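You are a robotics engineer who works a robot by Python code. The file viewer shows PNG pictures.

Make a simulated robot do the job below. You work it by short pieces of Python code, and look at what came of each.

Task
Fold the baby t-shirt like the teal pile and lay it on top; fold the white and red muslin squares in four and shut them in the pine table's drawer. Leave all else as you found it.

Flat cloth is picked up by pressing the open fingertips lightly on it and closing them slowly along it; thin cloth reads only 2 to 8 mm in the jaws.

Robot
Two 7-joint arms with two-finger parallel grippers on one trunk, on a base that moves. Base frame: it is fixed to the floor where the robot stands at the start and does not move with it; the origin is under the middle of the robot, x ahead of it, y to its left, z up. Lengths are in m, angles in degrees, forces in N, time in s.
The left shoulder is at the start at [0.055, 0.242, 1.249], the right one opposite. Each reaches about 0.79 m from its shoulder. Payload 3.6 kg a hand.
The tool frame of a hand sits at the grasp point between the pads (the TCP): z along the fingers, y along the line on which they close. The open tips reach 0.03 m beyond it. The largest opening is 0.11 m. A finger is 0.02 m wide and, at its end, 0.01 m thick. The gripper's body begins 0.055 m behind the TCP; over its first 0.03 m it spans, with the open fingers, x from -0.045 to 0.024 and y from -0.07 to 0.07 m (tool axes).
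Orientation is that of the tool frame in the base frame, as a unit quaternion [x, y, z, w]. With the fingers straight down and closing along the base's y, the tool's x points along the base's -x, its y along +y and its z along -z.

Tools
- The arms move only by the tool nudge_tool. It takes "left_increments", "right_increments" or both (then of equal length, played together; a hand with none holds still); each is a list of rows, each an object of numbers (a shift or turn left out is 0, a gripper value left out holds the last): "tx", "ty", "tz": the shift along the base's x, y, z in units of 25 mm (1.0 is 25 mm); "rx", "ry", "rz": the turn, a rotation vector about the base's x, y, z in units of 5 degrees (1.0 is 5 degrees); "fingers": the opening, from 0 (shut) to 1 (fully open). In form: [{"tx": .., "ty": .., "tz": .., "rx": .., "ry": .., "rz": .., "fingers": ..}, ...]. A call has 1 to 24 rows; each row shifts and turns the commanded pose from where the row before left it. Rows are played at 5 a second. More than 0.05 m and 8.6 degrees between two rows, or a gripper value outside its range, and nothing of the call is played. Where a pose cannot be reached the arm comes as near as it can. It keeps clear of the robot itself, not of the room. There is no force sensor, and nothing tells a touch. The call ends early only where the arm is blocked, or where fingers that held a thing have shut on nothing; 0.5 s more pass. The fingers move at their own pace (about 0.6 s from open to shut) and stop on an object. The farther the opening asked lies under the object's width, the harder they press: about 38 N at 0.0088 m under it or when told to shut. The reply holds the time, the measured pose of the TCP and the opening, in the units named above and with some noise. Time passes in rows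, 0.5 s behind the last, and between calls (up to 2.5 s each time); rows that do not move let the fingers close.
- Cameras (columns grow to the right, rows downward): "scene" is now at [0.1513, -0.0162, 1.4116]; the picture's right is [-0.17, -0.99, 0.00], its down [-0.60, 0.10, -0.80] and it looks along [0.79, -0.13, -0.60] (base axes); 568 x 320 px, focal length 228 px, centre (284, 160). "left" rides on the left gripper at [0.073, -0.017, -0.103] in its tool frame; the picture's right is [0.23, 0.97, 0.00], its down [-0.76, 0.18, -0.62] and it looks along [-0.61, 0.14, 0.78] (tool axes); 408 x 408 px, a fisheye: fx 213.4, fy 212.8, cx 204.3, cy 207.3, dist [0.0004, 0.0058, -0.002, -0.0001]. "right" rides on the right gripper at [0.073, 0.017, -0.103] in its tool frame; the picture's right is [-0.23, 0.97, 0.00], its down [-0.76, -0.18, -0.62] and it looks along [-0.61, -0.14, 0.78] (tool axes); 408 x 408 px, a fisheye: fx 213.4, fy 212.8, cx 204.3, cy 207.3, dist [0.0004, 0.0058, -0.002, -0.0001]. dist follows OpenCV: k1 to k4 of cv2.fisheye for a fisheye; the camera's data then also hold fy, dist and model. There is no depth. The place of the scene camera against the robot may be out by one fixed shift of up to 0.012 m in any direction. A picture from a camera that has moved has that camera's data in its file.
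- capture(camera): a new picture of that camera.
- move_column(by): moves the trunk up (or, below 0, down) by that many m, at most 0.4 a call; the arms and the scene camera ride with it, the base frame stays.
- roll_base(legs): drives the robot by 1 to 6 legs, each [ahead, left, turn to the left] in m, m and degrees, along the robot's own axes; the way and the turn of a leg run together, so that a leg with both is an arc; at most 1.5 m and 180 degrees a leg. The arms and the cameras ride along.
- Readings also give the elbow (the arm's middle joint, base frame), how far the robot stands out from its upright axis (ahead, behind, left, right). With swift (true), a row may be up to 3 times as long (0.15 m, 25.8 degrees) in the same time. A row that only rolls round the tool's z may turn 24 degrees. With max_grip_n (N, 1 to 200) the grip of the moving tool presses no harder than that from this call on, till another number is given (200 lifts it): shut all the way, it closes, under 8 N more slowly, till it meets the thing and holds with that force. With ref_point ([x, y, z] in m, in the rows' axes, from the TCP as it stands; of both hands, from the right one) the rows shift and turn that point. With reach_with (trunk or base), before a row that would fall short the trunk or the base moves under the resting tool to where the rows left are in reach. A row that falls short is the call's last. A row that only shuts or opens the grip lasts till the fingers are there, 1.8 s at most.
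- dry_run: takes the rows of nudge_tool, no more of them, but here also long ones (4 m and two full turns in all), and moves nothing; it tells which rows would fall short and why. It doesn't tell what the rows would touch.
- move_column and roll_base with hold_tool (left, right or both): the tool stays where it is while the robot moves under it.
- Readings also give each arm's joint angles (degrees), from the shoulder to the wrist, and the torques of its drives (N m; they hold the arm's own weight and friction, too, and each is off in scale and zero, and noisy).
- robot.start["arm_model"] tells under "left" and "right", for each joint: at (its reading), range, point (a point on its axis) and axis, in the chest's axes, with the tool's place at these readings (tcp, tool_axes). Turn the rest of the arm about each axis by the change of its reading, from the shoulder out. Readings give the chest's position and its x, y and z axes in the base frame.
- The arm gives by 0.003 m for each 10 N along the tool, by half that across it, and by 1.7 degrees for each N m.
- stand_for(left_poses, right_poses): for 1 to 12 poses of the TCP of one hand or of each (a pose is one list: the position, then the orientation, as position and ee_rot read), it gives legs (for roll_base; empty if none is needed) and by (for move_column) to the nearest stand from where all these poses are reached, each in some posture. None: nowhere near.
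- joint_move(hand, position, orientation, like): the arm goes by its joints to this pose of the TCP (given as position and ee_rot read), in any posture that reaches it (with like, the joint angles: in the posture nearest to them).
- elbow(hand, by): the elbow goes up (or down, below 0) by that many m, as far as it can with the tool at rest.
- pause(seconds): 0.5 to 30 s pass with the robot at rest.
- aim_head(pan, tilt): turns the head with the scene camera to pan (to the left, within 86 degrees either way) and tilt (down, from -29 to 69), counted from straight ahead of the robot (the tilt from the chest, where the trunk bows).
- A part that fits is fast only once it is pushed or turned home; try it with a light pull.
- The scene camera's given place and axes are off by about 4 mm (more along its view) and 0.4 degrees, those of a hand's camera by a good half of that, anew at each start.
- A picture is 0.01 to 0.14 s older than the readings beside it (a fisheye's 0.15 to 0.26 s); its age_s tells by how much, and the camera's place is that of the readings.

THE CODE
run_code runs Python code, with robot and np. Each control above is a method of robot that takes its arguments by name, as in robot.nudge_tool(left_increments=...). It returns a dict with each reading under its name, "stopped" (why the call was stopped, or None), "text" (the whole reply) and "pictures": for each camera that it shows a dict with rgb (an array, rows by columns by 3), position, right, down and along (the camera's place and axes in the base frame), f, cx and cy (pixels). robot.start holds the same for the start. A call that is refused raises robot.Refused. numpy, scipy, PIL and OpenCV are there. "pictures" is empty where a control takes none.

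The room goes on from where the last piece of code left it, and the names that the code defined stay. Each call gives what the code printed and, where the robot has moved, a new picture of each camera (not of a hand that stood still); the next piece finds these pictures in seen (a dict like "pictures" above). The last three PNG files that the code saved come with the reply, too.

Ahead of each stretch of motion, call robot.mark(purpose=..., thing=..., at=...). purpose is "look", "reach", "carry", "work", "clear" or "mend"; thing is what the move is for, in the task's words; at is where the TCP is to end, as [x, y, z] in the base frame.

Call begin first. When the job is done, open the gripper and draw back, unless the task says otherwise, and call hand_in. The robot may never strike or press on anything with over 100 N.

Request:
begin()

```text
The code runs in /workdir/runs/start0.
time_s: 0.0
left_position: [0.4264, 0.2115, 0.9079]
left_ee_rot: [-0.001, 1.0, -0.003, 0.001]
left_finger_gap: 0.1101
left_joint angles: [83.9, 46.1, -103.5, 107.7, -129.6, 85.0, -139.5]
left_joint torques: [13.58, 1.94, 6.21, 1.03, 0.02, -0.03, 0.0]
left_elbow: [0.285, 0.4469, 1.1951]
right_position: [0.3864, -0.1401, 0.9321]
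right_ee_rot: [0.003, 1.0, -0.003, -0.003]
right_finger_gap: 0.1101
right_joint angles: [91.9, 36.0, -110.4, 115.5, -127.2, 84.9, -122.2]
right_joint torques: [12.66, 0.35, 6.92, 0.86, 0.09, 0.12, -0.21]
right_elbow: [0.3222, -0.4032, 1.2219]
trunk travel left (down, up): [-0.364, 0.399]
robot x, y, heading: [0.0012, -0.003, 0.0]
stands out: [0.48, 0.27, 0.52, 0.47]
chest position: [0.0351, -0.0001, 1.2504]
chest axes: [[0.9953, 0.0, -0.0967], [0.0, 1.0, 0.0], [0.0967, 0.0, 0.9953]]
head pan, tilt: [-9.6, 37.2]
at 0 s; pictures: scene, right, left
```

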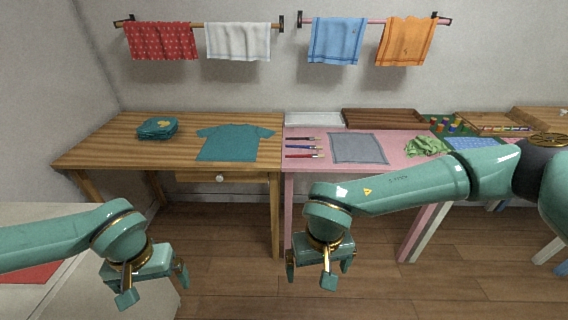

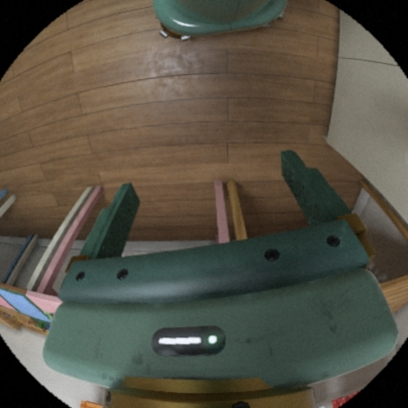

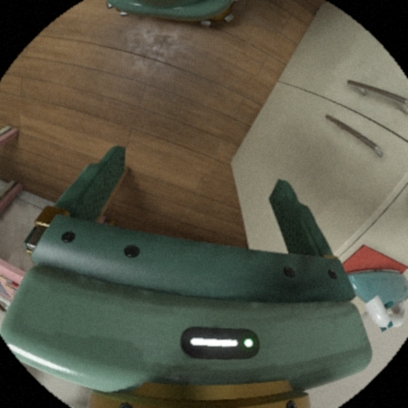

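```python
import json, cv2
from PIL import Image
print(robot.start.keys())
print(json.dumps(robot.start['arm_model'],default=str)[:3000])
for k,v in robot.start['pictures'].items():
    print(k,{a:b for a,b in v.items() if a!='rgb'})
def show(p,name,box=None,s=3):
    im=Image.fromarray(p['rgb'] if isinstance(p,dict) else p)
    if box: im=im.crop(box)
    im=im.resize((im.width*s,im.height*s),Image.BICUBIC); im.save(name)
show(robot.start['pictures']['scene'],'a.png')
show(robot.start['pictures']['scene'],'b.png',(40,0,320,200),6)
```

```text
dict_keys(['stopped', 'text', 'time_s', 'left_position', 'left_ee_rot', 'left_finger_gap', 'left_joint angles', 'left_joint torques', 'left_elbow', 'right_position', 'right_ee_rot', 'right_finger_gap', 'right_joint angles', 'right_joint torques', 'right_elbow', 'trunk travel left (down, up)', 'robot x, y, heading', 'stands out', 'chest position', 'chest axes', 'head pan, tilt', 'pictures', 'arm_model'])
{"left": {"at": [83.92, 46.07, -103.48, 107.71, -129.55, 85.04, -139.53], "range": [[-66.0, 170.0], [-23.0, 147.0], [-147.0, 147.0], [2.0, 144.0], [-164.0, 164.0], [-164.0, 164.0], [-172.0, 172.0]], "point": [[0.0194, 0.1736, 0.0002], [0.0194, 0.2417, 0.0002], [0.0839, 0.3091, -0.0066], [0.2542, 0.4467, -0.0315], [0.319, 0.3813, -0.061], [0.4032, 0.2125, -0.1137], [0.4086, 0.2122, -0.1685]], "axis": [[0.0, -1.0, 0.0], [0.1054, 0.0, 0.9944], [-0.6899, -0.7202, 0.0731], [-0.2695, 0.1618, -0.9493], [-0.4302, 0.8617, 0.269], [0.5087, 0.6628, 0.5494], [-0.0988, 0.0055, 0.9951]], "slides": [false, false, false, false, false, false, false], "tcp": [0.422, 0.2115, -0.3028], "tool_axes": [[-0.9951, -0.0024, -0.0987], [-0.0018, 1.0, -0.0057], [0.0988, -0.0055, -0.9951]]}, "right": {"at": [91.87, 36.02, -110.37, 115.49, -127.24, 84.87, -122.22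], "range": [[-66.0, 170.0], [-23.0, 147.0], [-147.0, 147.0], [2.0, 144.0], [-164.0, 164.0], [-164.0, 164.0], [-172.0, 172.0]], "point": [[0.0194, -0.1737, 0.0002], [0.0194, -0.2418, 0.0002], [0.095, -0.2968, 0.0027], [0.288, -0.4031, -0.0011], [0.331, -0.3227, -0.033], [0.3624, -0.1391, -0.0935], [0.3674, -0.1394, -0.1483]], "axis": [[0.0, -1.0, 0.0], [0.0331, 0.0, -0.9995], [0.8084, -0.588, 0.0268], [0.1735, 0.2815, 0.9437], [0.1599, 0.9375, -0.3091], [-0.6809, 0.4624, -0.5679], [0.0922, -0.0056, -0.9957]], "slides": [false, false, false, false, false, false, false], "tcp": [0.3799, -0.1401, -0.2827], "tool_axes": [[-0.9957, 0.0049, -0.0922], [0.0054, 1.0, -0.0051], [0.0922, -0.0056, -0.9957]]}}
scene {'position': array([ 0.1513, -0.0162,  1.4116]), 'right': array([-1.665e-01, -9.860e-01,  1.000e-04]), 'down': array([-0.5966,  0.1006, -0.7962]), 'along': array([ 0.7851, -0.1326, -0.605 ]), 'f': 228.4, 'cx': 284.0, 'cy': 160.0, 'age_s': 0.104}
right {'position': array([ 0.314 , -0.1221,  1.036 ]), 'right': array([ 0.2308,  0.973 , -0.0054]), 'down': array([ 0.7627, -0.1775,  0.622 ]), 'along': array([ 0.6043, -0.1477, -0.783 ]), 'f': 213.4, 'cx': 204.3, 'cy': 207.3, 'fy': 212.8, 'dist': array([ 0.0004,  0.0058, -0.002 , -0.0001]), 'model': 'fisheye', 'age_s': 0.21}
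left {'position': array([0.353 , 0.1951, 1.0108]), 'right': array([-0.2305,  0.9731, -0.0058]), 'down': array([0.7587, 0.1835, 0.6251]), 'along': array([ 0.6093,  0.1398, -0.7805]), 'f': 213.4, 'cx': 204.3, 'cy': 207.3, 'fy': 212.8, 'dist': array([ 0.0004,  0.0058, -0.002 , -0.0001]), 'model': 'fisheye', 'age_s': 0.211}
at 0 s; pictures: a.png, b.png
```

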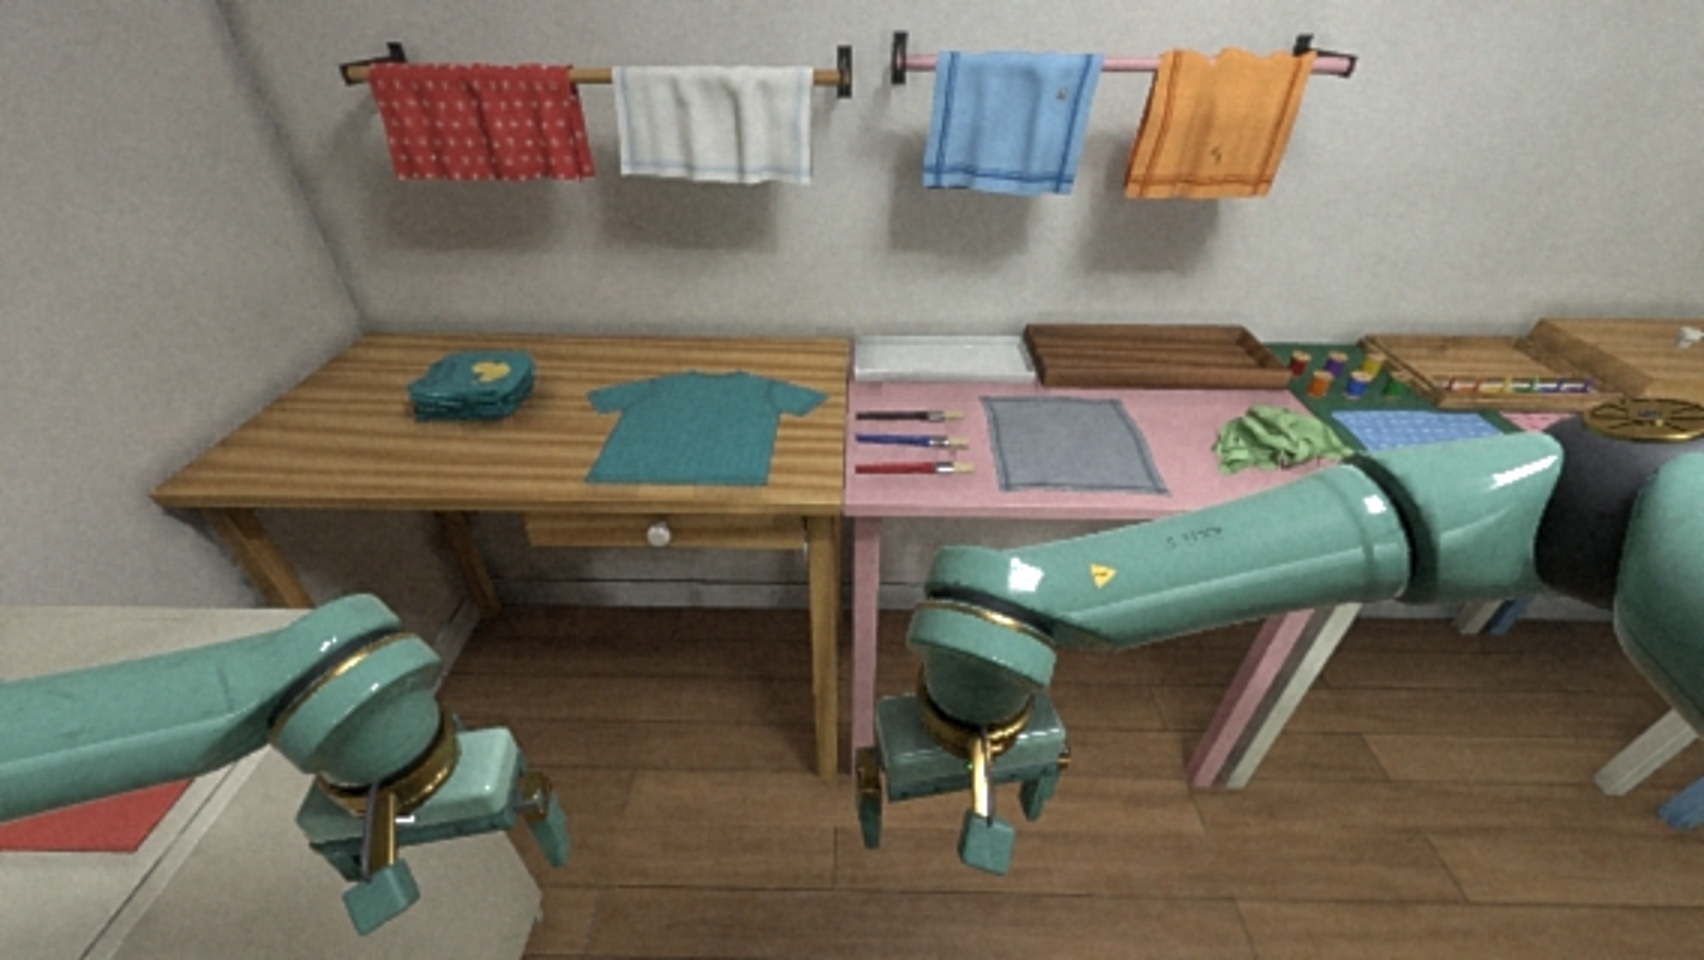

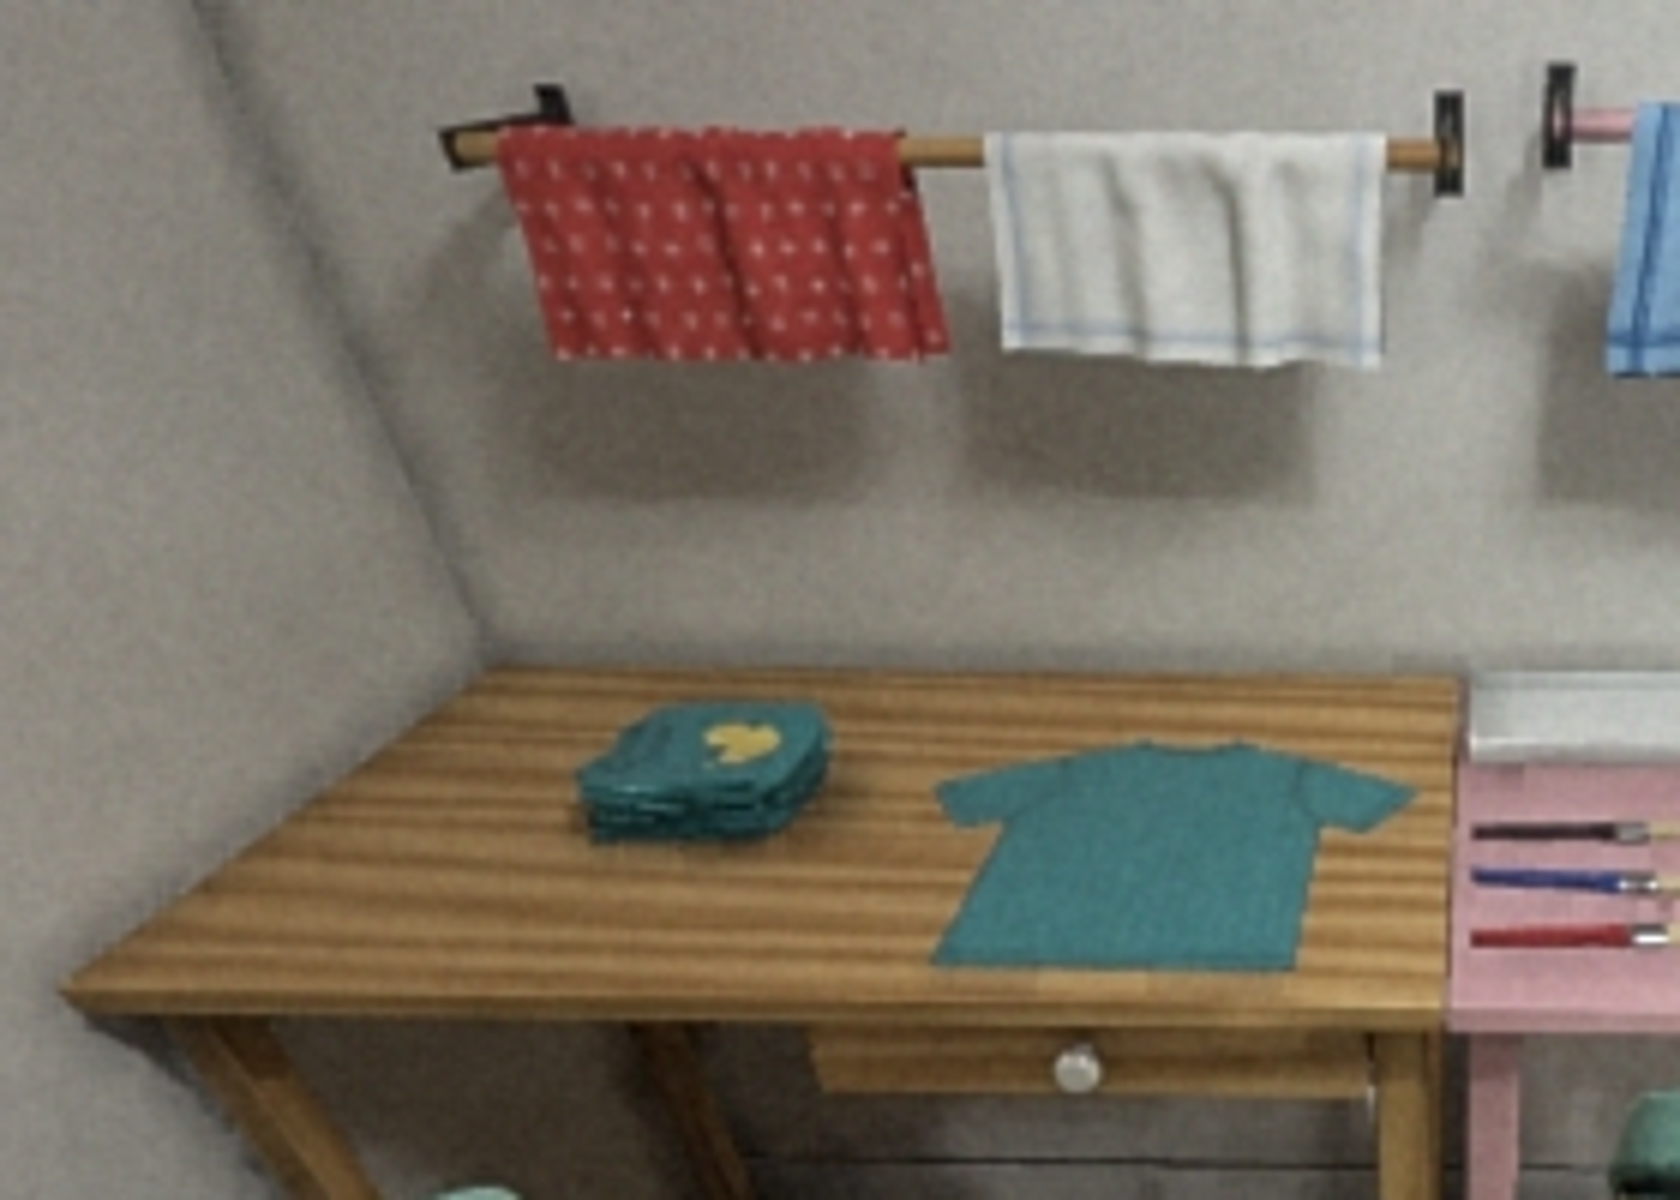

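```python
def ray(p,u,v):
    if 'dist' in p:
        K=np.array([[p['f'],0,p['cx']],[0,p['fy'],p['cy']],[0,0,1.]])
        xd=(u-p['cx'])/p['f']; yd=(v-p['cy'])/p['fy']
        td=np.hypot(xd,yd); k=p['dist']; t=td
        for i in range(20):
            t=td/(1+k[0]*t**2+k[1]*t**4+k[2]*t**6+k[3]*t**8)
        s=np.sin(t)/max(td,1e-9)
        d=xd*s*np.array(p['right'])+yd*s*np.array(p['down'])+np.cos(t)*np.array(p['along'])
    else:
        d=(u-p['cx'])/p['f']*np.array(p['right'])+(v-p['cy'])/p['f']*np.array(p['down'])+np.array(p['along'])
    return np.array(p['position']),d/np.linalg.norm(d)
def onz(p,u,v,z):
    o,d=ray(p,u,v); return o+d*(z-o[2])/d[2]
def onplane(p,u,v,p0,n):
    o,d=ray(p,u,v); return o+d*np.dot(np.array(p0)-o,n)/np.dot(d,n)
def proj(p,X):
    X=np.atleast_2d(X)-np.array(p['position'])
    x=X@np.array(p['right']); y=X@np.array(p['down']); z=X@np.array(p['along'])
    if 'dist' in p:
        r=np.hypot(x,y); t=np.arctan2(r,z); k=p['dist']
        td=t*(1+k[0]*t**2+k[1]*t**4+k[2]*t**6+k[3]*t**8)
        return np.stack([p['cx']+p['f']*td*x/np.maximum(r,1e-9),p['cy']+p['fy']*td*y/np.maximum(r,1e-9)],1)
    return np.stack([p['cx']+p['f']*x/z,p['cy']+p['f']*y/z],1)
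def tri(obs):
    A=np.zeros((3,3));b=np.zeros(3)
    for p,u,v in obs:
        o,d=ray(p,u,v); M=np.eye(3)-np.outer(d,d); A+=M; b+=M@o
    X=np.linalg.solve(A,b)
    return X,[float(np.linalg.norm(proj(p,X)[0]-[u,v])) for p,u,v in obs]
np.set_printoptions(precision=4,suppress=True,linewidth=150)
S0=robot.start['pictures']['scene']
for n,(u,v) in dict(leg=(828,780),legback=(490,617),pinkleg=(1205,790),wall1=(520,607),wall2=(800,607),wall3=(1600,622),cab=(540,915)).items():
    print(n,onz(S0,u/3,v/3,0))
for z in (0.7,0.72,0.75,0.78):
  print(z)
  for n,(u,v) in dict(fl=(150,494),fr=(843,502),bl=(365,335),br=(850,339),cabtop1=(0,607),cabtop2=(310,609)).items():
    print(' ',n,onz(S0,u/3,v/3,z))
```

```text
leg [ 0.9354 -0.0962  0.    ]
legback [1.5436 0.7382 0.    ]
pinkleg [ 0.7793 -0.8865  0.    ]
wall1 [1.5677 0.6661 0.    ]
wall2 [ 1.4402 -0.0896 -0.    ]
wall3 [ 1.0308 -2.1946  0.    ]
cab [ 0.7642  0.4671 -0.    ]
0.7
  fl [1.2318 0.9912 0.7   ]
  fr [ 1.0181 -0.1476  0.7   ]
  bl [1.8296 0.8752 0.7   ]
  br [ 1.6165 -0.2588  0.7   ]
  cabtop1 [0.9847 1.0352 0.7   ]
  cabtop2 [0.9096 0.6118 0.7   ]
0.72
  fl [1.2014 0.9628 0.72  ]
  fr [ 0.9938 -0.1439  0.72  ]
  bl [1.7825 0.8502 0.72  ]
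  br [ 1.5753 -0.252   0.72  ]
  cabtop1 [0.9613 1.0056 0.72  ]
  cabtop2 [0.8883 0.5941 0.72  ]
0.75
  fl [1.1559 0.9204 0.75  ]
  fr [ 0.9572 -0.1383  0.75  ]
  bl [1.7117 0.8126 0.75  ]
  br [ 1.5135 -0.2418  0.75  ]
  cabtop1 [0.9262 0.9613 0.75  ]
  cabtop2 [0.8563 0.5677 0.75  ]
0.78
  fl [1.1103 0.8779 0.78  ]
  fr [ 0.9207 -0.1328  0.78  ]
  bl [1.6409 0.775  0.78  ]
  br [ 1.4518 -0.2316  0.78  ]
  cabtop1 [0.891 0.917 0.78 ]
  cabtop2 [0.8243 0.5412 0.78  ]
at 0 s; pictures: none, as the robot has not moved
```

```python
robot.mark(purpose="look",thing="the cabinet beside the pine table",at=[0.43,0.21,0.91])
r=robot.aim_head(pan=35,tilt=37)
print(r['text'])
S1=robot.capture(camera='scene')['pictures']['scene']
show(S1,'a.png')
```

```text
time_s: 1.5
left_position: [0.4264, 0.2116, 0.9079]
left_ee_rot: [-0.001, 1.0, -0.003, 0.001]
left_finger_gap: 0.1101
left_joint angles: [83.9, 46.1, -103.5, 107.7, -129.6, 85.0, -139.5]
left_joint torques: [13.24, 1.34, 5.76, 1.15, 0.03, -0.04, 0.05]
left_elbow: [0.285, 0.4469, 1.1951]
right_position: [0.3864, -0.1401, 0.9321]
right_ee_rot: [0.003, 1.0, -0.003, -0.003]
right_finger_gap: 0.1101
right_joint angles: [91.9, 36.0, -110.4, 115.5, -127.2, 84.9, -122.2]
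right_joint torques: [12.63, 0.36, 6.51, 0.49, 0.09, 0.08, -0.19]
right_elbow: [0.3222, -0.4032, 1.2219]
trunk travel left (down, up): [-0.364, 0.399]
robot x, y, heading: [0.0012, -0.003, 0.0]
stands out: [0.48, 0.27, 0.52, 0.47]
chest position: [0.0351, -0.0, 1.2504]
chest axes: [[0.9953, 0.0, -0.0967], [0.0, 1.0, 0.0], [0.0967, 0.0, 0.9953]]
head pan, tilt: [35.0, 37.0]
at 2 s; pictures: scene, a.png
```

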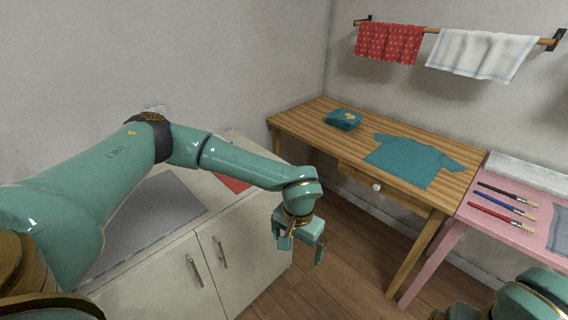

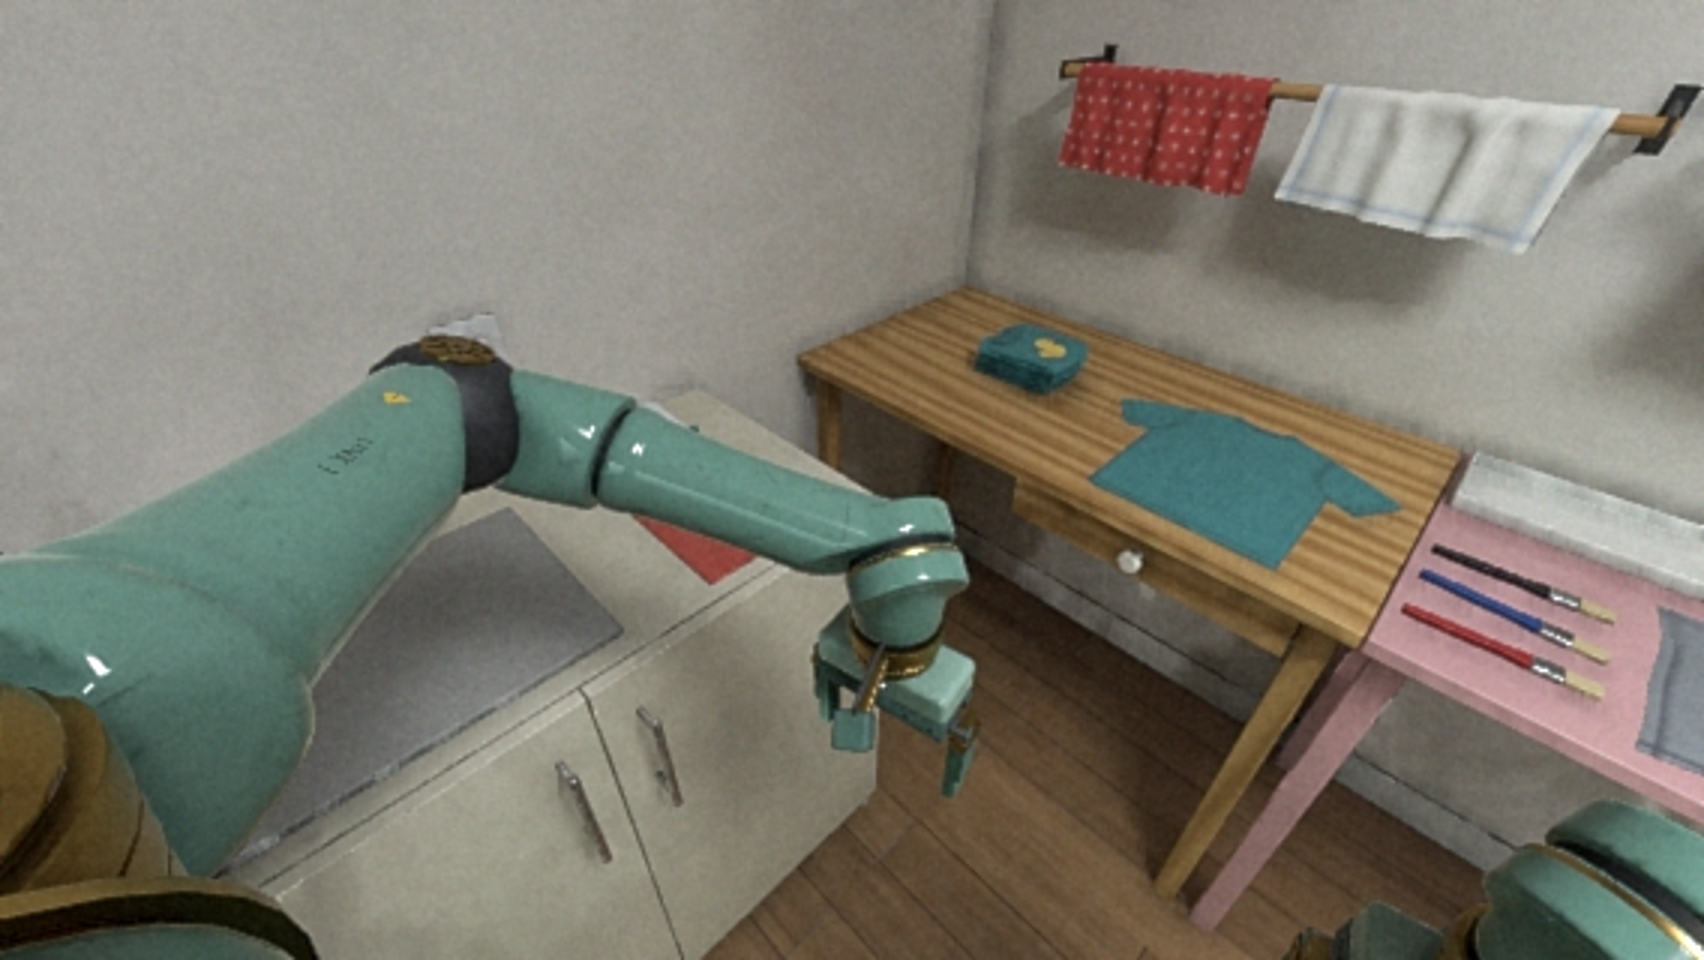

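```python
print({a:b for a,b in S1.items() if a!='rgb'})
for n,(u,v) in dict(leg=(1165,897),cab1=(876,790),cab2=(700,958)).items():
    print(n,onz(S1,u/3,v/3,0))
O=np.array([0.957,-0.138,0]); th=np.radians(-10.6)
U=np.array([np.cos(th),np.sin(th),0]); V=np.array([-np.sin(th),np.cos(th),0]); Z=np.array([0,0,1.])
def T(X): X=np.array(X)-O; return np.array([X@U,X@V,X@Z])
def B(u,v=None,z=None):
    if v is None: u,v,z=u
    return O+u*U+v*V+z*Z
for z in (0.75,0.8,0.85,0.9):
  print(z)
  for n,(u,v) in dict(e1=(583,687),e2=(790,567),e3=(265,893),back=(695,390),end=(860,490)).items():
    print(' ',n,T(onz(S1,u/3,v/3,z)))
print(T(onz(S1,876/3,790/3,0)),T(onz(S1,700/3,958/3,0)))
for n,(u,v) in dict(fl=(798,355),fr=(1362,637),bl=(968,288),br=(1463,453)).items():
    print(' ',n,T(onz(S1,u/3,v/3,.75)))
for n,(u,v) in dict(hl=(587,482),hr=(768,485),sl=(587,396),sl2=(600,413),al=(621,411),sr=(826,397),sr2=(808,416),ar=(779,412),nl=(690,371),nr=(742,371)).items():
    print(' ',n,T(onz(S0,u/3,v/3,.75)))
for n,(u,v) in dict(a=(575,770),b=(650,705),c=(830,710),d=(760,785)).items():
    print(' ',n,T(onz(S0,40+u/6,v/6,.79)))
for n,(u,v) in dict(a=(590,840),d=(770,840)).items():
    print(' ',n,T(onz(S0,40+u/6,v/6,.75)))
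for uu in (0.42,0.46,0.5):
  print(uu)
  for n,(u,v) in dict(rtl=(372,66),rtr=(572,66),rbl=(396,180),rbr=(594,180),wtl=(613,66),wtr=(812,66),wbl=(621,175),wbr=(810,184)).items():
    print(' ',n,T(onplane(S0,u/3,v/3,B(uu,0,0),U)))
print('knob',T(onplane(S0,658/3,535/3,B(-0.01,0,0),U)))
```

```text
{'position': array([0.1352, 0.056 , 1.412 ]), 'right': array([ 0.5741, -0.8188, -0.0002]), 'down': array([-0.4933, -0.3456, -0.7983]), 'along': array([ 0.6535,  0.4584, -0.6023]), 'f': 228.4, 'cx': 284.0, 'cy': 160.0, 'age_s': 0.127}
leg [ 0.9339 -0.1074 -0.    ]
cab1 [0.7953 0.4566 0.    ]
cab2 [0.3569 0.542  0.    ]
0.75
  e1 [-0.7257  0.6009  0.75  ]
  e2 [-0.4297  0.5846  0.75  ]
  e3 [-1.0319  0.5958  0.75  ]
  back [-0.2451  1.0877  0.75  ]
  end [-0.2394  0.6394  0.75  ]
0.8
  e1 [-0.7346  0.5585  0.8   ]
  e2 [-0.4609  0.5435  0.8   ]
  e3 [-1.0177  0.5538  0.8   ]
  back [-0.2903  1.0085  0.8   ]
  end [-0.285   0.5941  0.8   ]
0.85
  e1 [-0.7435  0.5161  0.85  ]
  e2 [-0.4922  0.5023  0.85  ]
  e3 [-1.0034  0.5118  0.85  ]
  back [-0.3355  0.9293  0.85  ]
  end [-0.3306  0.5488  0.85  ]
0.9
  e1 [-0.7524  0.4737  0.9   ]
  e2 [-0.5234  0.4611  0.9   ]
  e3 [-0.9892  0.4698  0.9   ]
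  back [-0.3807  0.8502  0.9   ]
  end [-0.3763  0.5035  0.9   ]
[-0.2683  0.5547  0.    ] [-0.7149  0.558   0.    ]
  fl [-0.0048  1.0607  0.75  ]
  fr [-0.0059 -0.0012  0.75  ]
  bl [0.5502 1.0414 0.75  ]
  br [ 0.5618 -0.0019  0.75  ]
  hl [0.0434 0.408  0.75  ]
  hr [0.0408 0.1194 0.75  ]
  sl [0.3114 0.4958 0.75  ]
  sl2 [0.2508 0.452  0.75  ]
  al [0.2584 0.4155 0.75  ]
  sr [0.3158 0.0409 0.75  ]
  sr2 [0.2472 0.0704 0.75  ]
  ar [0.2601 0.1246 0.75  ]
  nl [0.414  0.3203 0.75  ]
  nr [0.4159 0.2154 0.75  ]
  a [0.2769 0.8061 0.79  ]
  b [0.4075 0.8014 0.79  ]
  c [0.4    0.6185 0.79  ]
  d [0.2529 0.6249 0.79  ]
  a [0.221  0.7781 0.75  ]
  d [0.2239 0.6158 0.75  ]
0.42
  rtl [0.42   0.746  1.2784]
  rtr [0.42   0.4305 1.279 ]
  rbl [0.42   0.7765 1.1099]
  rbr [0.42   0.4343 1.1114]
  wtl [0.42   0.3661 1.2792]
  wtr [0.42   0.0555 1.2798]
  wbl [0.42   0.3863 1.1196]
  wbr [0.42   0.0651 1.1065]
0.46
  rtl [0.46   0.7711 1.2741]
  rtr [0.46   0.4453 1.2747]
  rbl [0.46   0.8026 1.1001]
  rbr [0.46   0.4493 1.1016]
  wtl [0.46   0.3789 1.2749]
  wtr [0.46   0.0583 1.2755]
  wbl [0.46   0.3997 1.1101]
  wbr [0.46   0.0681 1.0967]
0.5
  rtl [0.5    0.7962 1.2698]
  rtr [0.5    0.4602 1.2704]
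  rbl [0.5    0.8287 1.0903]
  rbr [0.5    0.4643 1.0919]
  wtl [0.5    0.3917 1.2706]
  wtr [0.5    0.061  1.2712]
  wbl [0.5    0.4132 1.1007]
  wbr [0.5    0.0711 1.0868]
knob [-0.01    0.2925  0.687 ]
at 2 s; pictures: none, as the robot has not moved
```

```python
R0=robot.start['pictures']['right']; L0=robot.start['pictures']['left']
a=Image.fromarray(R0['rgb']).crop((100,0,340,70)).resize((1440,420),Image.BICUBIC)
b=Image.fromarray(L0['rgb']).crop((60,0,300,70)).resize((1440,420),Image.BICUBIC)
c=Image.new('RGB',(1440,840)); c.paste(a,(0,0)); c.paste(b,(0,420)); c.save('a.png')
show(L0,'b.png',s=3)
```

```text
at 2 s; pictures: a.png, b.png
```

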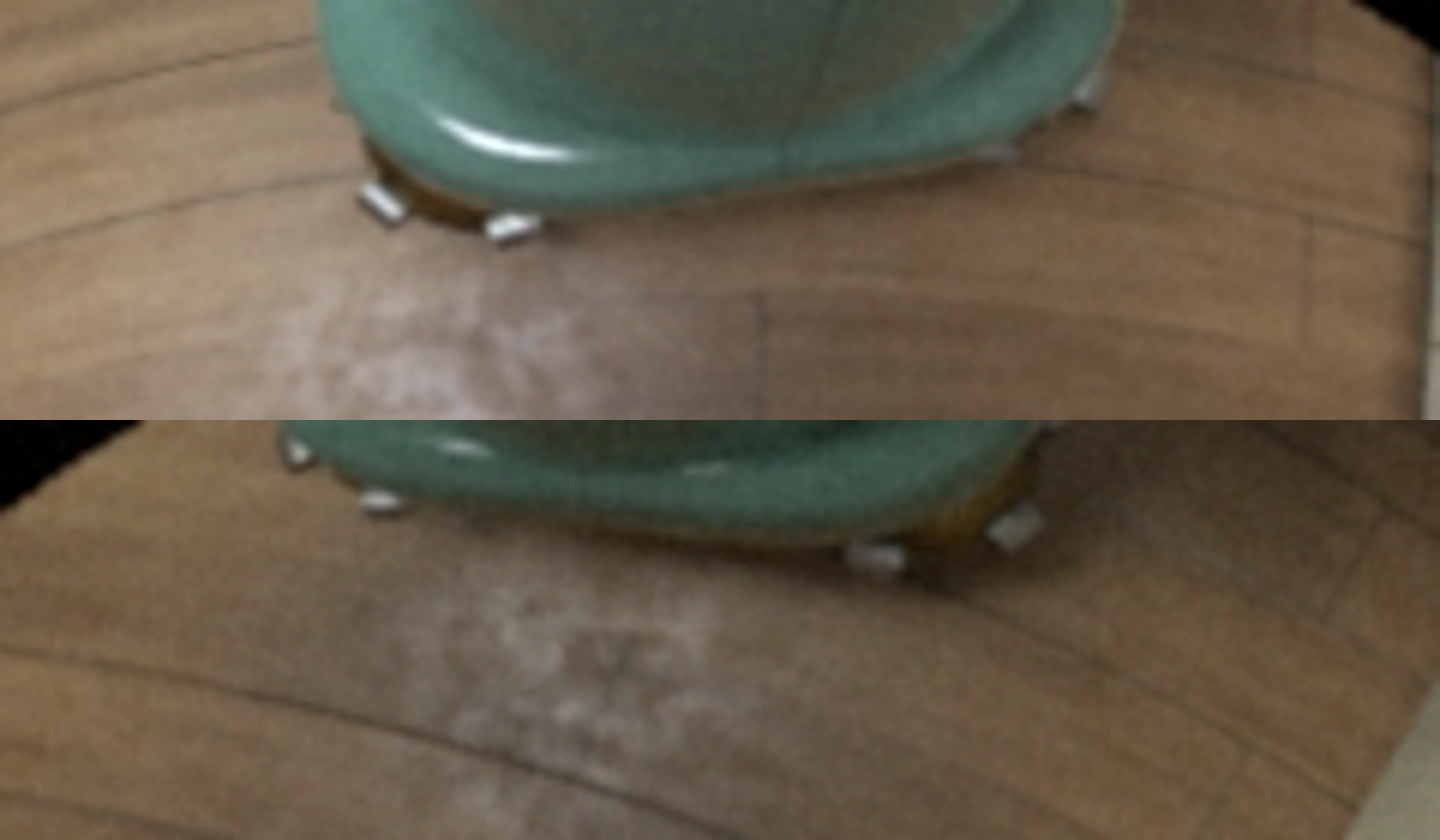

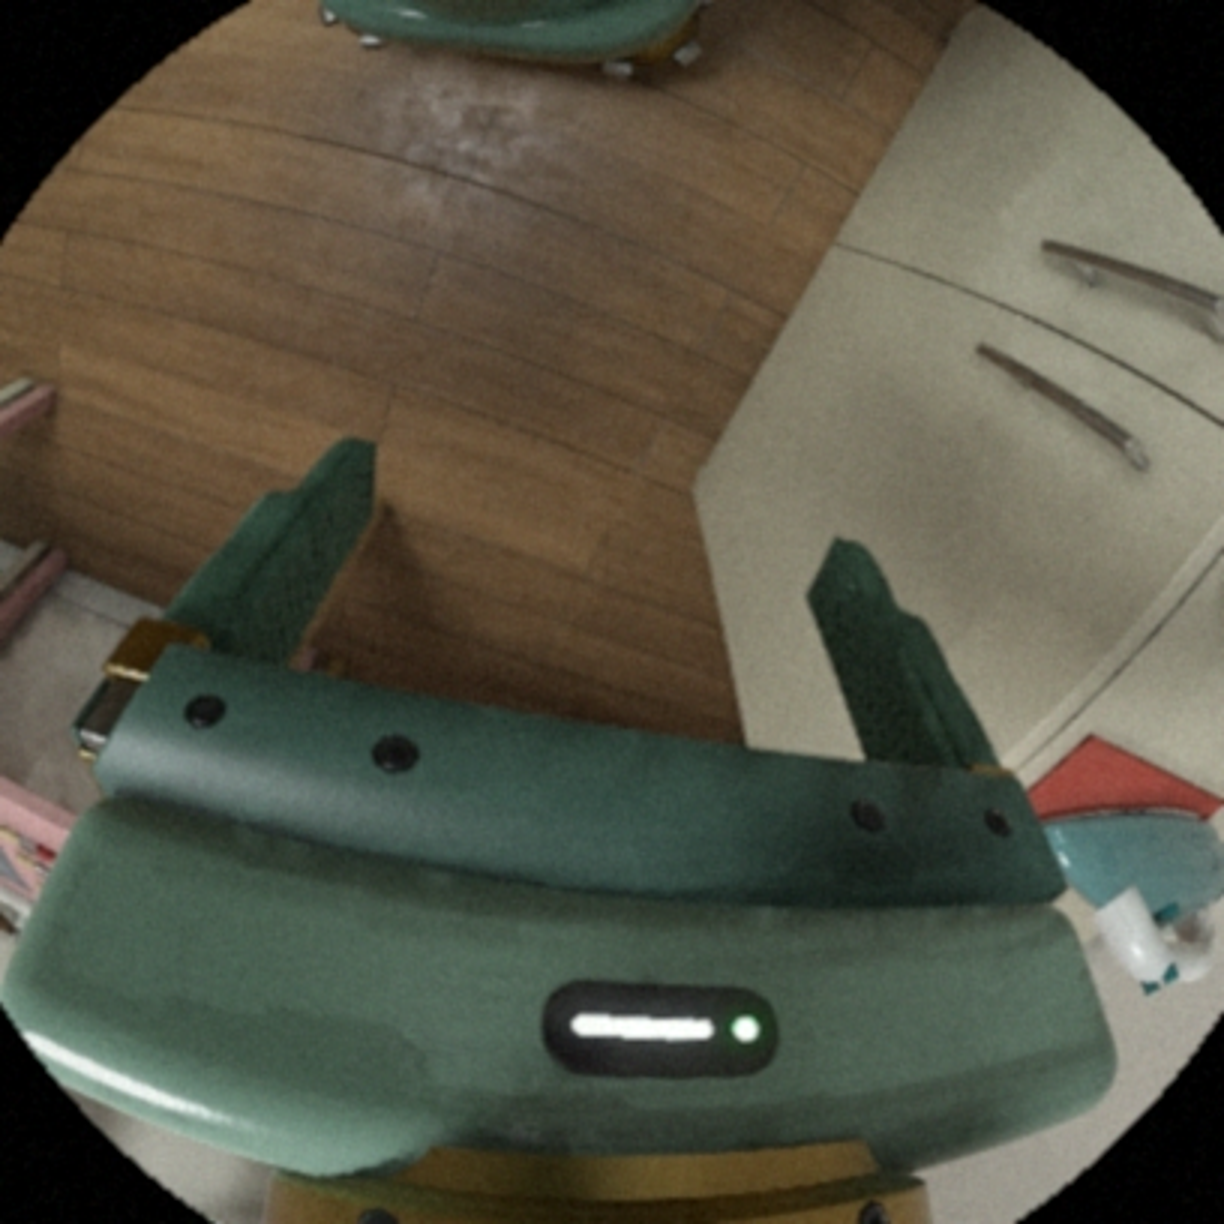

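```python
for (ur,vr),(ul,vl) in [((385,203),(297,452)),((512,227),(380,501)),((997,154),(876,556)),((1086,96),(1013,528))]:
    print(tri([(R0,100+ur/6,vr/6),(L0,60+ul/6,(vl-420)/6)]))
from scipy.spatial.transform import Rotation as Rot, Slerp
def q(Rm): return Rot.from_matrix(Rm).as_quat().tolist()
def tool(zdir,ydir):
    z=np.array(zdir,float); z/=np.linalg.norm(z); y=np.array(ydir,float); y-=z*(y@z); y/=np.linalg.norm(y)
    return np.stack([np.cross(y,z),y,z],1)
DOWN=tool(-Z,V)
def P(u,v,z,Rm=None): return B(u,v,z).tolist()+q(DOWN if Rm is None else Rm)
print(robot.stand_for(left_poses=[P(0.05,0.41,0.78),P(0.33,0.47,0.78),P(0.33,0.71,0.83)],right_poses=[P(0.05,0.12,0.78),P(0.33,0.06,0.78),P(0.4,0.27,0.78)]))
FW=tool(U,V)
print(robot.stand_for(left_poses=[P(0.42,0.8,1.12,FW)],right_poses=[P(0.42,0.47,1.12,FW)]))
```

```text
(array([ 0.1401, -0.2506,  0.0977]), [0.6110940568520179, 0.6269751969061211])
(array([ 0.1843, -0.1722,  0.1174]), [0.24785790608885794, 0.26779512602859135])
(array([0.1849, 0.1561, 0.1079]), [0.2841060605451061, 0.28457661883720303])
(array([0.1399, 0.2352, 0.0911]), [0.5950609509308638, 0.6232573757822909])
{'stopped': None, 'text': 'legs: None\nby: None', 'legs': None, 'by': None, 'pictures': {}}
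{'stopped': None, 'text': 'legs: [[0.825, 0.15, 0.0], [0.0, 0.0, 15.0]]\nby: -0.1', 'legs': [[0.825, 0.15, 0.0], [0.0, 0.0, 15.0]], 'by': -0.1, 'pictures': {}}
at 2 s; pictures: scene
```

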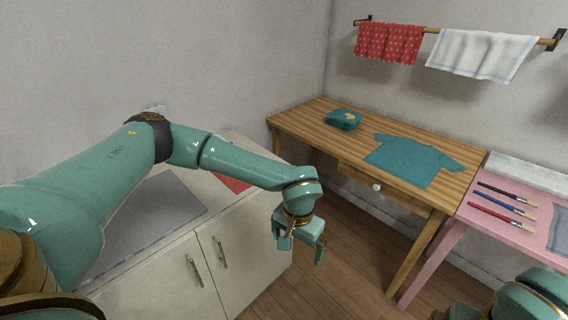

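```python
def tilt(Rm,axis,deg): return Rot.from_rotvec(np.array(axis,float)*np.radians(deg)).as_matrix()@Rm
def legs2T(legs,st=(0.0012,-0.003,0)):
    x,y,h=st
    for a,l,t in legs:
        hr=np.radians(h); tr=np.radians(t)
        if abs(tr)>1e-6:
            Vm=np.array([[np.sin(tr),-(1-np.cos(tr))],[1-np.cos(tr),np.sin(tr)]])/tr; a,l=Vm@[a,l]
        x+=a*np.cos(hr)-l*np.sin(hr); y+=a*np.sin(hr)+l*np.cos(hr); h+=t
    return T([x,y,0])[:2],h+10.6
def sf(L=None,R=None):
    kw={}
    if L: kw['left_poses']=L
    if R: kw['right_poses']=R
    r=robot.stand_for(**kw)
    print(r['text'].replace('\n',' '), None if r['legs'] is None else legs2T(r['legs']))
sf([P(0.40,0.33,0.78)],[P(0.40,0.2,0.78)])
sf([P(0.40,0.33,0.78),P(0.05,0.33,0.78)],[P(0.40,0.2,0.78),P(0.05,0.2,0.78)])
TL=tilt(DOWN,V,-25)
print(TL[:,2])
sf([P(0.40,0.33,0.78,TL),P(0.05,0.33,0.78)],[P(0.40,0.2,0.78,TL),P(0.05,0.2,0.78)])
sf([P(0.30,0.47,0.78),P(0.30,0.22,0.78),P(0.05,0.13,0.78)],[P(0.30,0.06,0.78),P(0.30,0.31,0.78),P(0.05,0.4,0.78)])
print(robot.dry_run(left_increments=[dict(tx=14,tz=-5)])['text'])
print(robot.dry_run(left_increments=[dict(tx=10,tz=-5)])['text'])
print(robot.dry_run(left_increments=[dict(tx=8,tz=-5)])['text'])
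print(robot.dry_run(left_increments=[dict(tx=12,tz=-5)])['text'])
```

```text
legs: None by: None None
legs: None by: None None
[ 0.4154 -0.0777 -0.9063]
legs: [[0.675, 0.075, 0.0]] by: -0.2 (array([-0.3146,  0.1548]), 10.6)
legs: [[0.825, 0.15, 0.0], [0.0, 0.0, -15.0]] by: -0.1 (array([-0.181 ,  0.2561]), -4.4)
left hand would fall short: row 1 (row 1: joint 7 at its end (1 is at the shoulder); short by 0.195 m and 0.0 degrees; the last pose is in reach with the trunk moved by -0.35 m; with reach_with the robot looks for a place from which the rows are in reach)
left hand would fall short: row 1 (row 1: joint 7 at its end (1 is at the shoulder); short by 0.1 m and 0.0 degrees; the last pose is in reach with the trunk moved by -0.2 m; with reach_with the robot looks for a place from which the rows are in reach)
left hand would fall short: row 1 (row 1: joint 7 at its end (1 is at the shoulder); short by 0.053 m and 0.0 degrees; the last pose is in reach with the trunk moved by -0.15 m; with reach_with the robot looks for a place from which the rows are in reach)
left hand would fall short: row 1 (row 1: joint 7 at its end (1 is at the shoulder); short by 0.148 m and 0.0 degrees; the last pose is in reach with the trunk moved by -0.3 m; with reach_with the robot looks for a place from which the rows are in reach)
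at 2 s; pictures: scene
```

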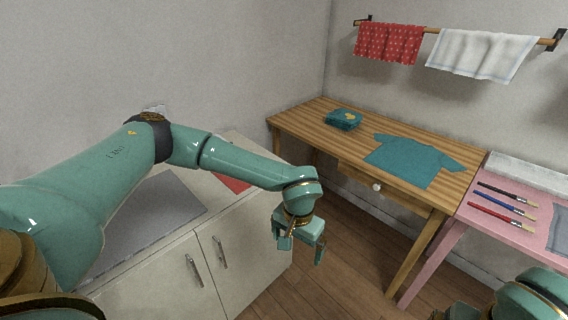

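```python
ST=robot.start
def leg_to(u,v,hT,st):
    x,y,h=st['robot x, y, heading']
    d=B(u,v,0)[:2]-[x,y]; hr=np.radians(h)
    d=np.array([[np.cos(hr),np.sin(hr)],[-np.sin(hr),np.cos(hr)]])@d
    t=hT+np.degrees(th)-h; tr=np.radians(t)
    if abs(tr)>1e-4:
        Vm=np.array([[np.sin(tr),-(1-np.cos(tr))],[1-np.cos(tr),np.sin(tr)]])/tr; d=np.linalg.solve(Vm,d)
    return [float(d[0]),float(d[1]),float(t)]
lg=leg_to(-0.31,0.245,0,ST); print(lg)
robot.mark(purpose="reach",thing="the baby t-shirt",at=B(0.115,0.456,0.908).tolist())
r=robot.roll_base(legs=[lg]); print(r['text'])
ST=robot.aim_head(pan=10,tilt=45)
print(T(ST['robot x, y, heading'][:2]+[0]))
S2=robot.capture(camera='scene')['pictures']['scene']
show(S2,'a.png')
```

```text
[0.6791079065286446, 0.22677567675049304, -10.600000000000001]
time_s: 10.3
left_position: [1.1648, 0.2915, 0.908]
left_ee_rot: [0.091, 0.996, -0.003, 0.001]
left_finger_gap: 0.1101
left_joint angles: [83.9, 46.1, -103.5, 107.7, -129.5, 85.1, -139.6]
left_joint torques: [13.19, 1.65, 6.07, 1.08, -0.04, -0.07, -0.02]
left_elbow: [1.0689, 0.5493, 1.195]
right_position: [1.0617, -0.0465, 0.9321]
right_ee_rot: [0.094, 0.996, -0.002, -0.003]
right_finger_gap: 0.1101
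right_joint angles: [91.8, 36.0, -110.4, 115.4, -127.2, 84.9, -122.3]
right_joint torques: [12.76, 0.56, 6.69, 0.3, 0.12, 0.13, -0.17]
right_elbow: [0.95, -0.2929, 1.222]
trunk travel left (down, up): [-0.364, 0.399]
robot x, y, heading: [0.7085, 0.1635, -10.5]
stands out: [0.48, 0.31, 0.52, 0.47]
chest position: [0.7415, 0.1552, 1.2507]
chest axes: [[0.9786, -0.182, -0.0963], [0.1829, 0.9831, 0.0], [0.0947, -0.0176, 0.9953]]
head pan, tilt: [35.0, 37.0]
[-0.2997  0.2506  0.    ]
at 12 s; pictures: scene, right, left, a.png
```

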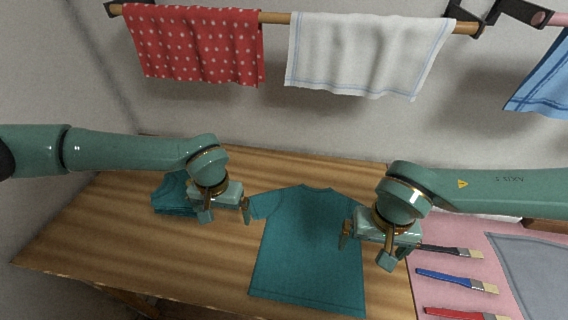

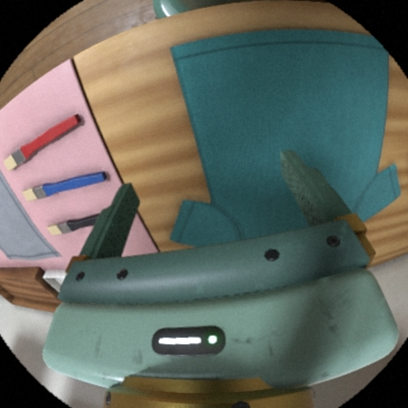

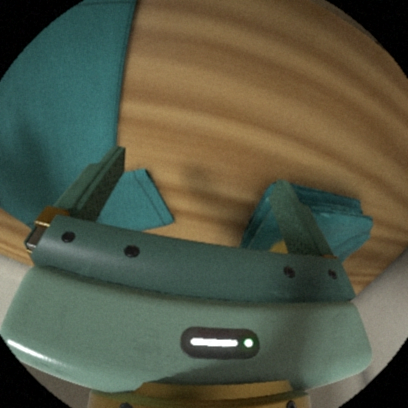

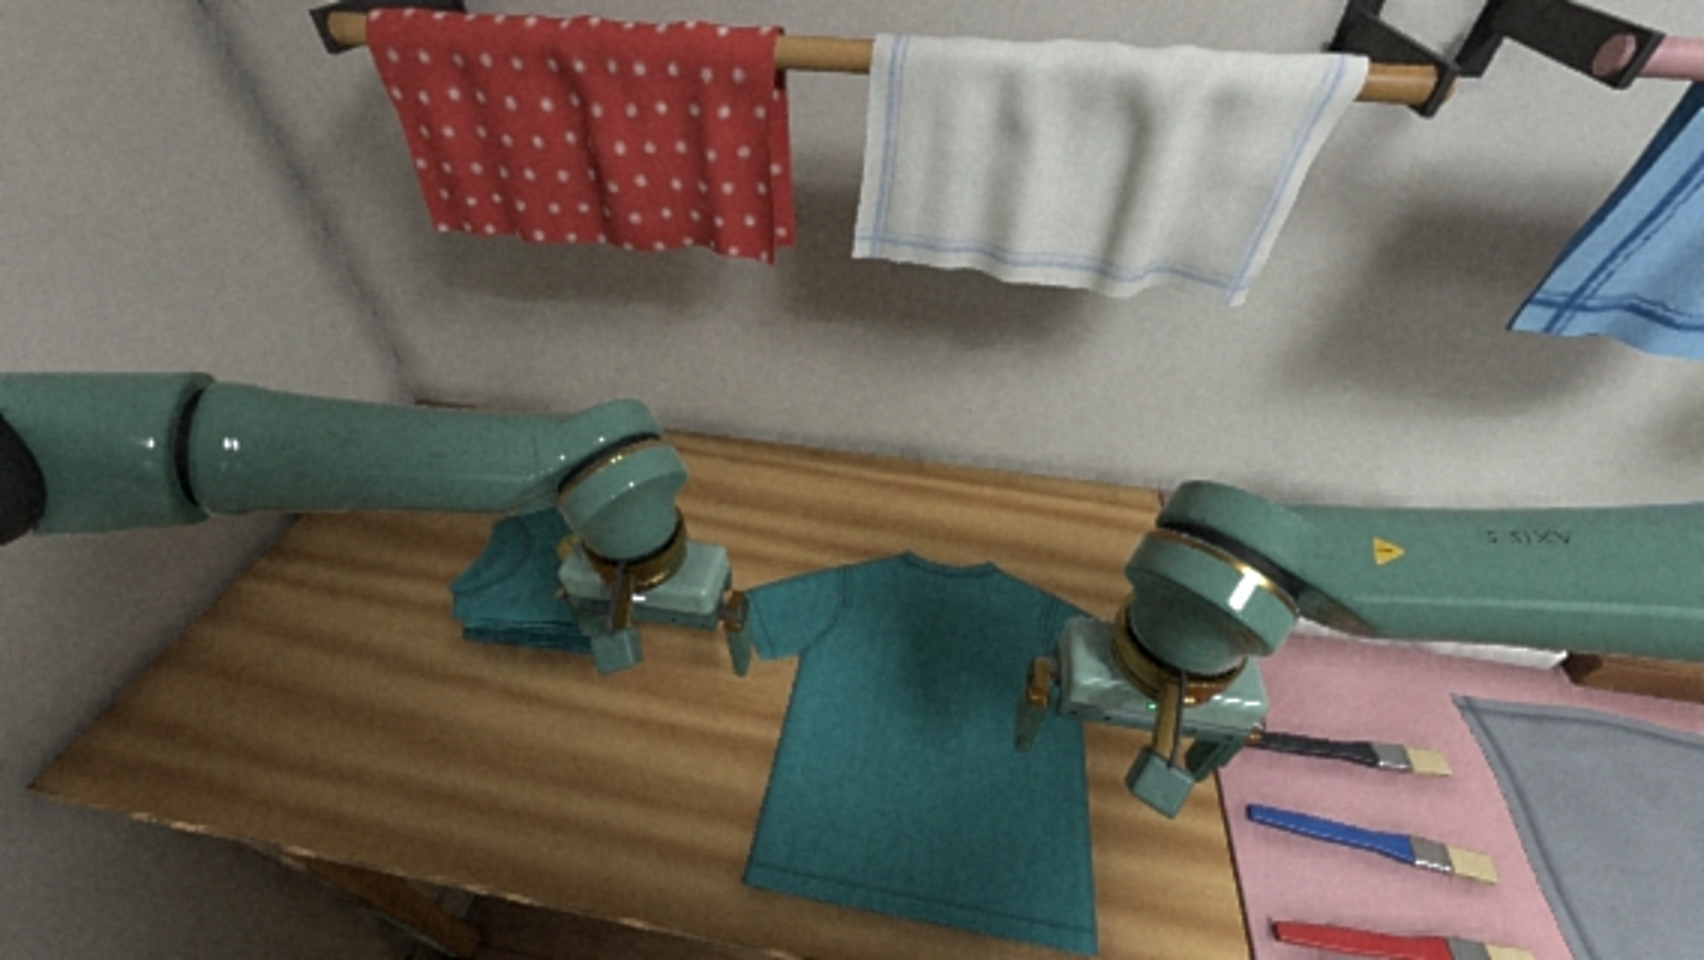

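```python
def cap(cam,n=6):
    ps=[robot.capture(camera=cam)['pictures'][cam] for i in range(n)]
    p=dict(ps[-1]); p['rgb']=np.mean([x['rgb'].astype(float) for x in ps],0).round().astype(np.uint8); return p
S2=cap('scene',8); L2=cap('left',8); R2=cap('right',8)
def gam(im,g=0.7): return (255*(im/255.)**g).astype(np.uint8)
show(gam(S2['rgb']),'a.png',(130,150,230,240),12)
show(gam(L2['rgb']),'b.png',(220,160,400,290),8)
show(R2,'c.png',s=3)
```

```text
at 12 s; pictures: a.png, b.png, c.png
```

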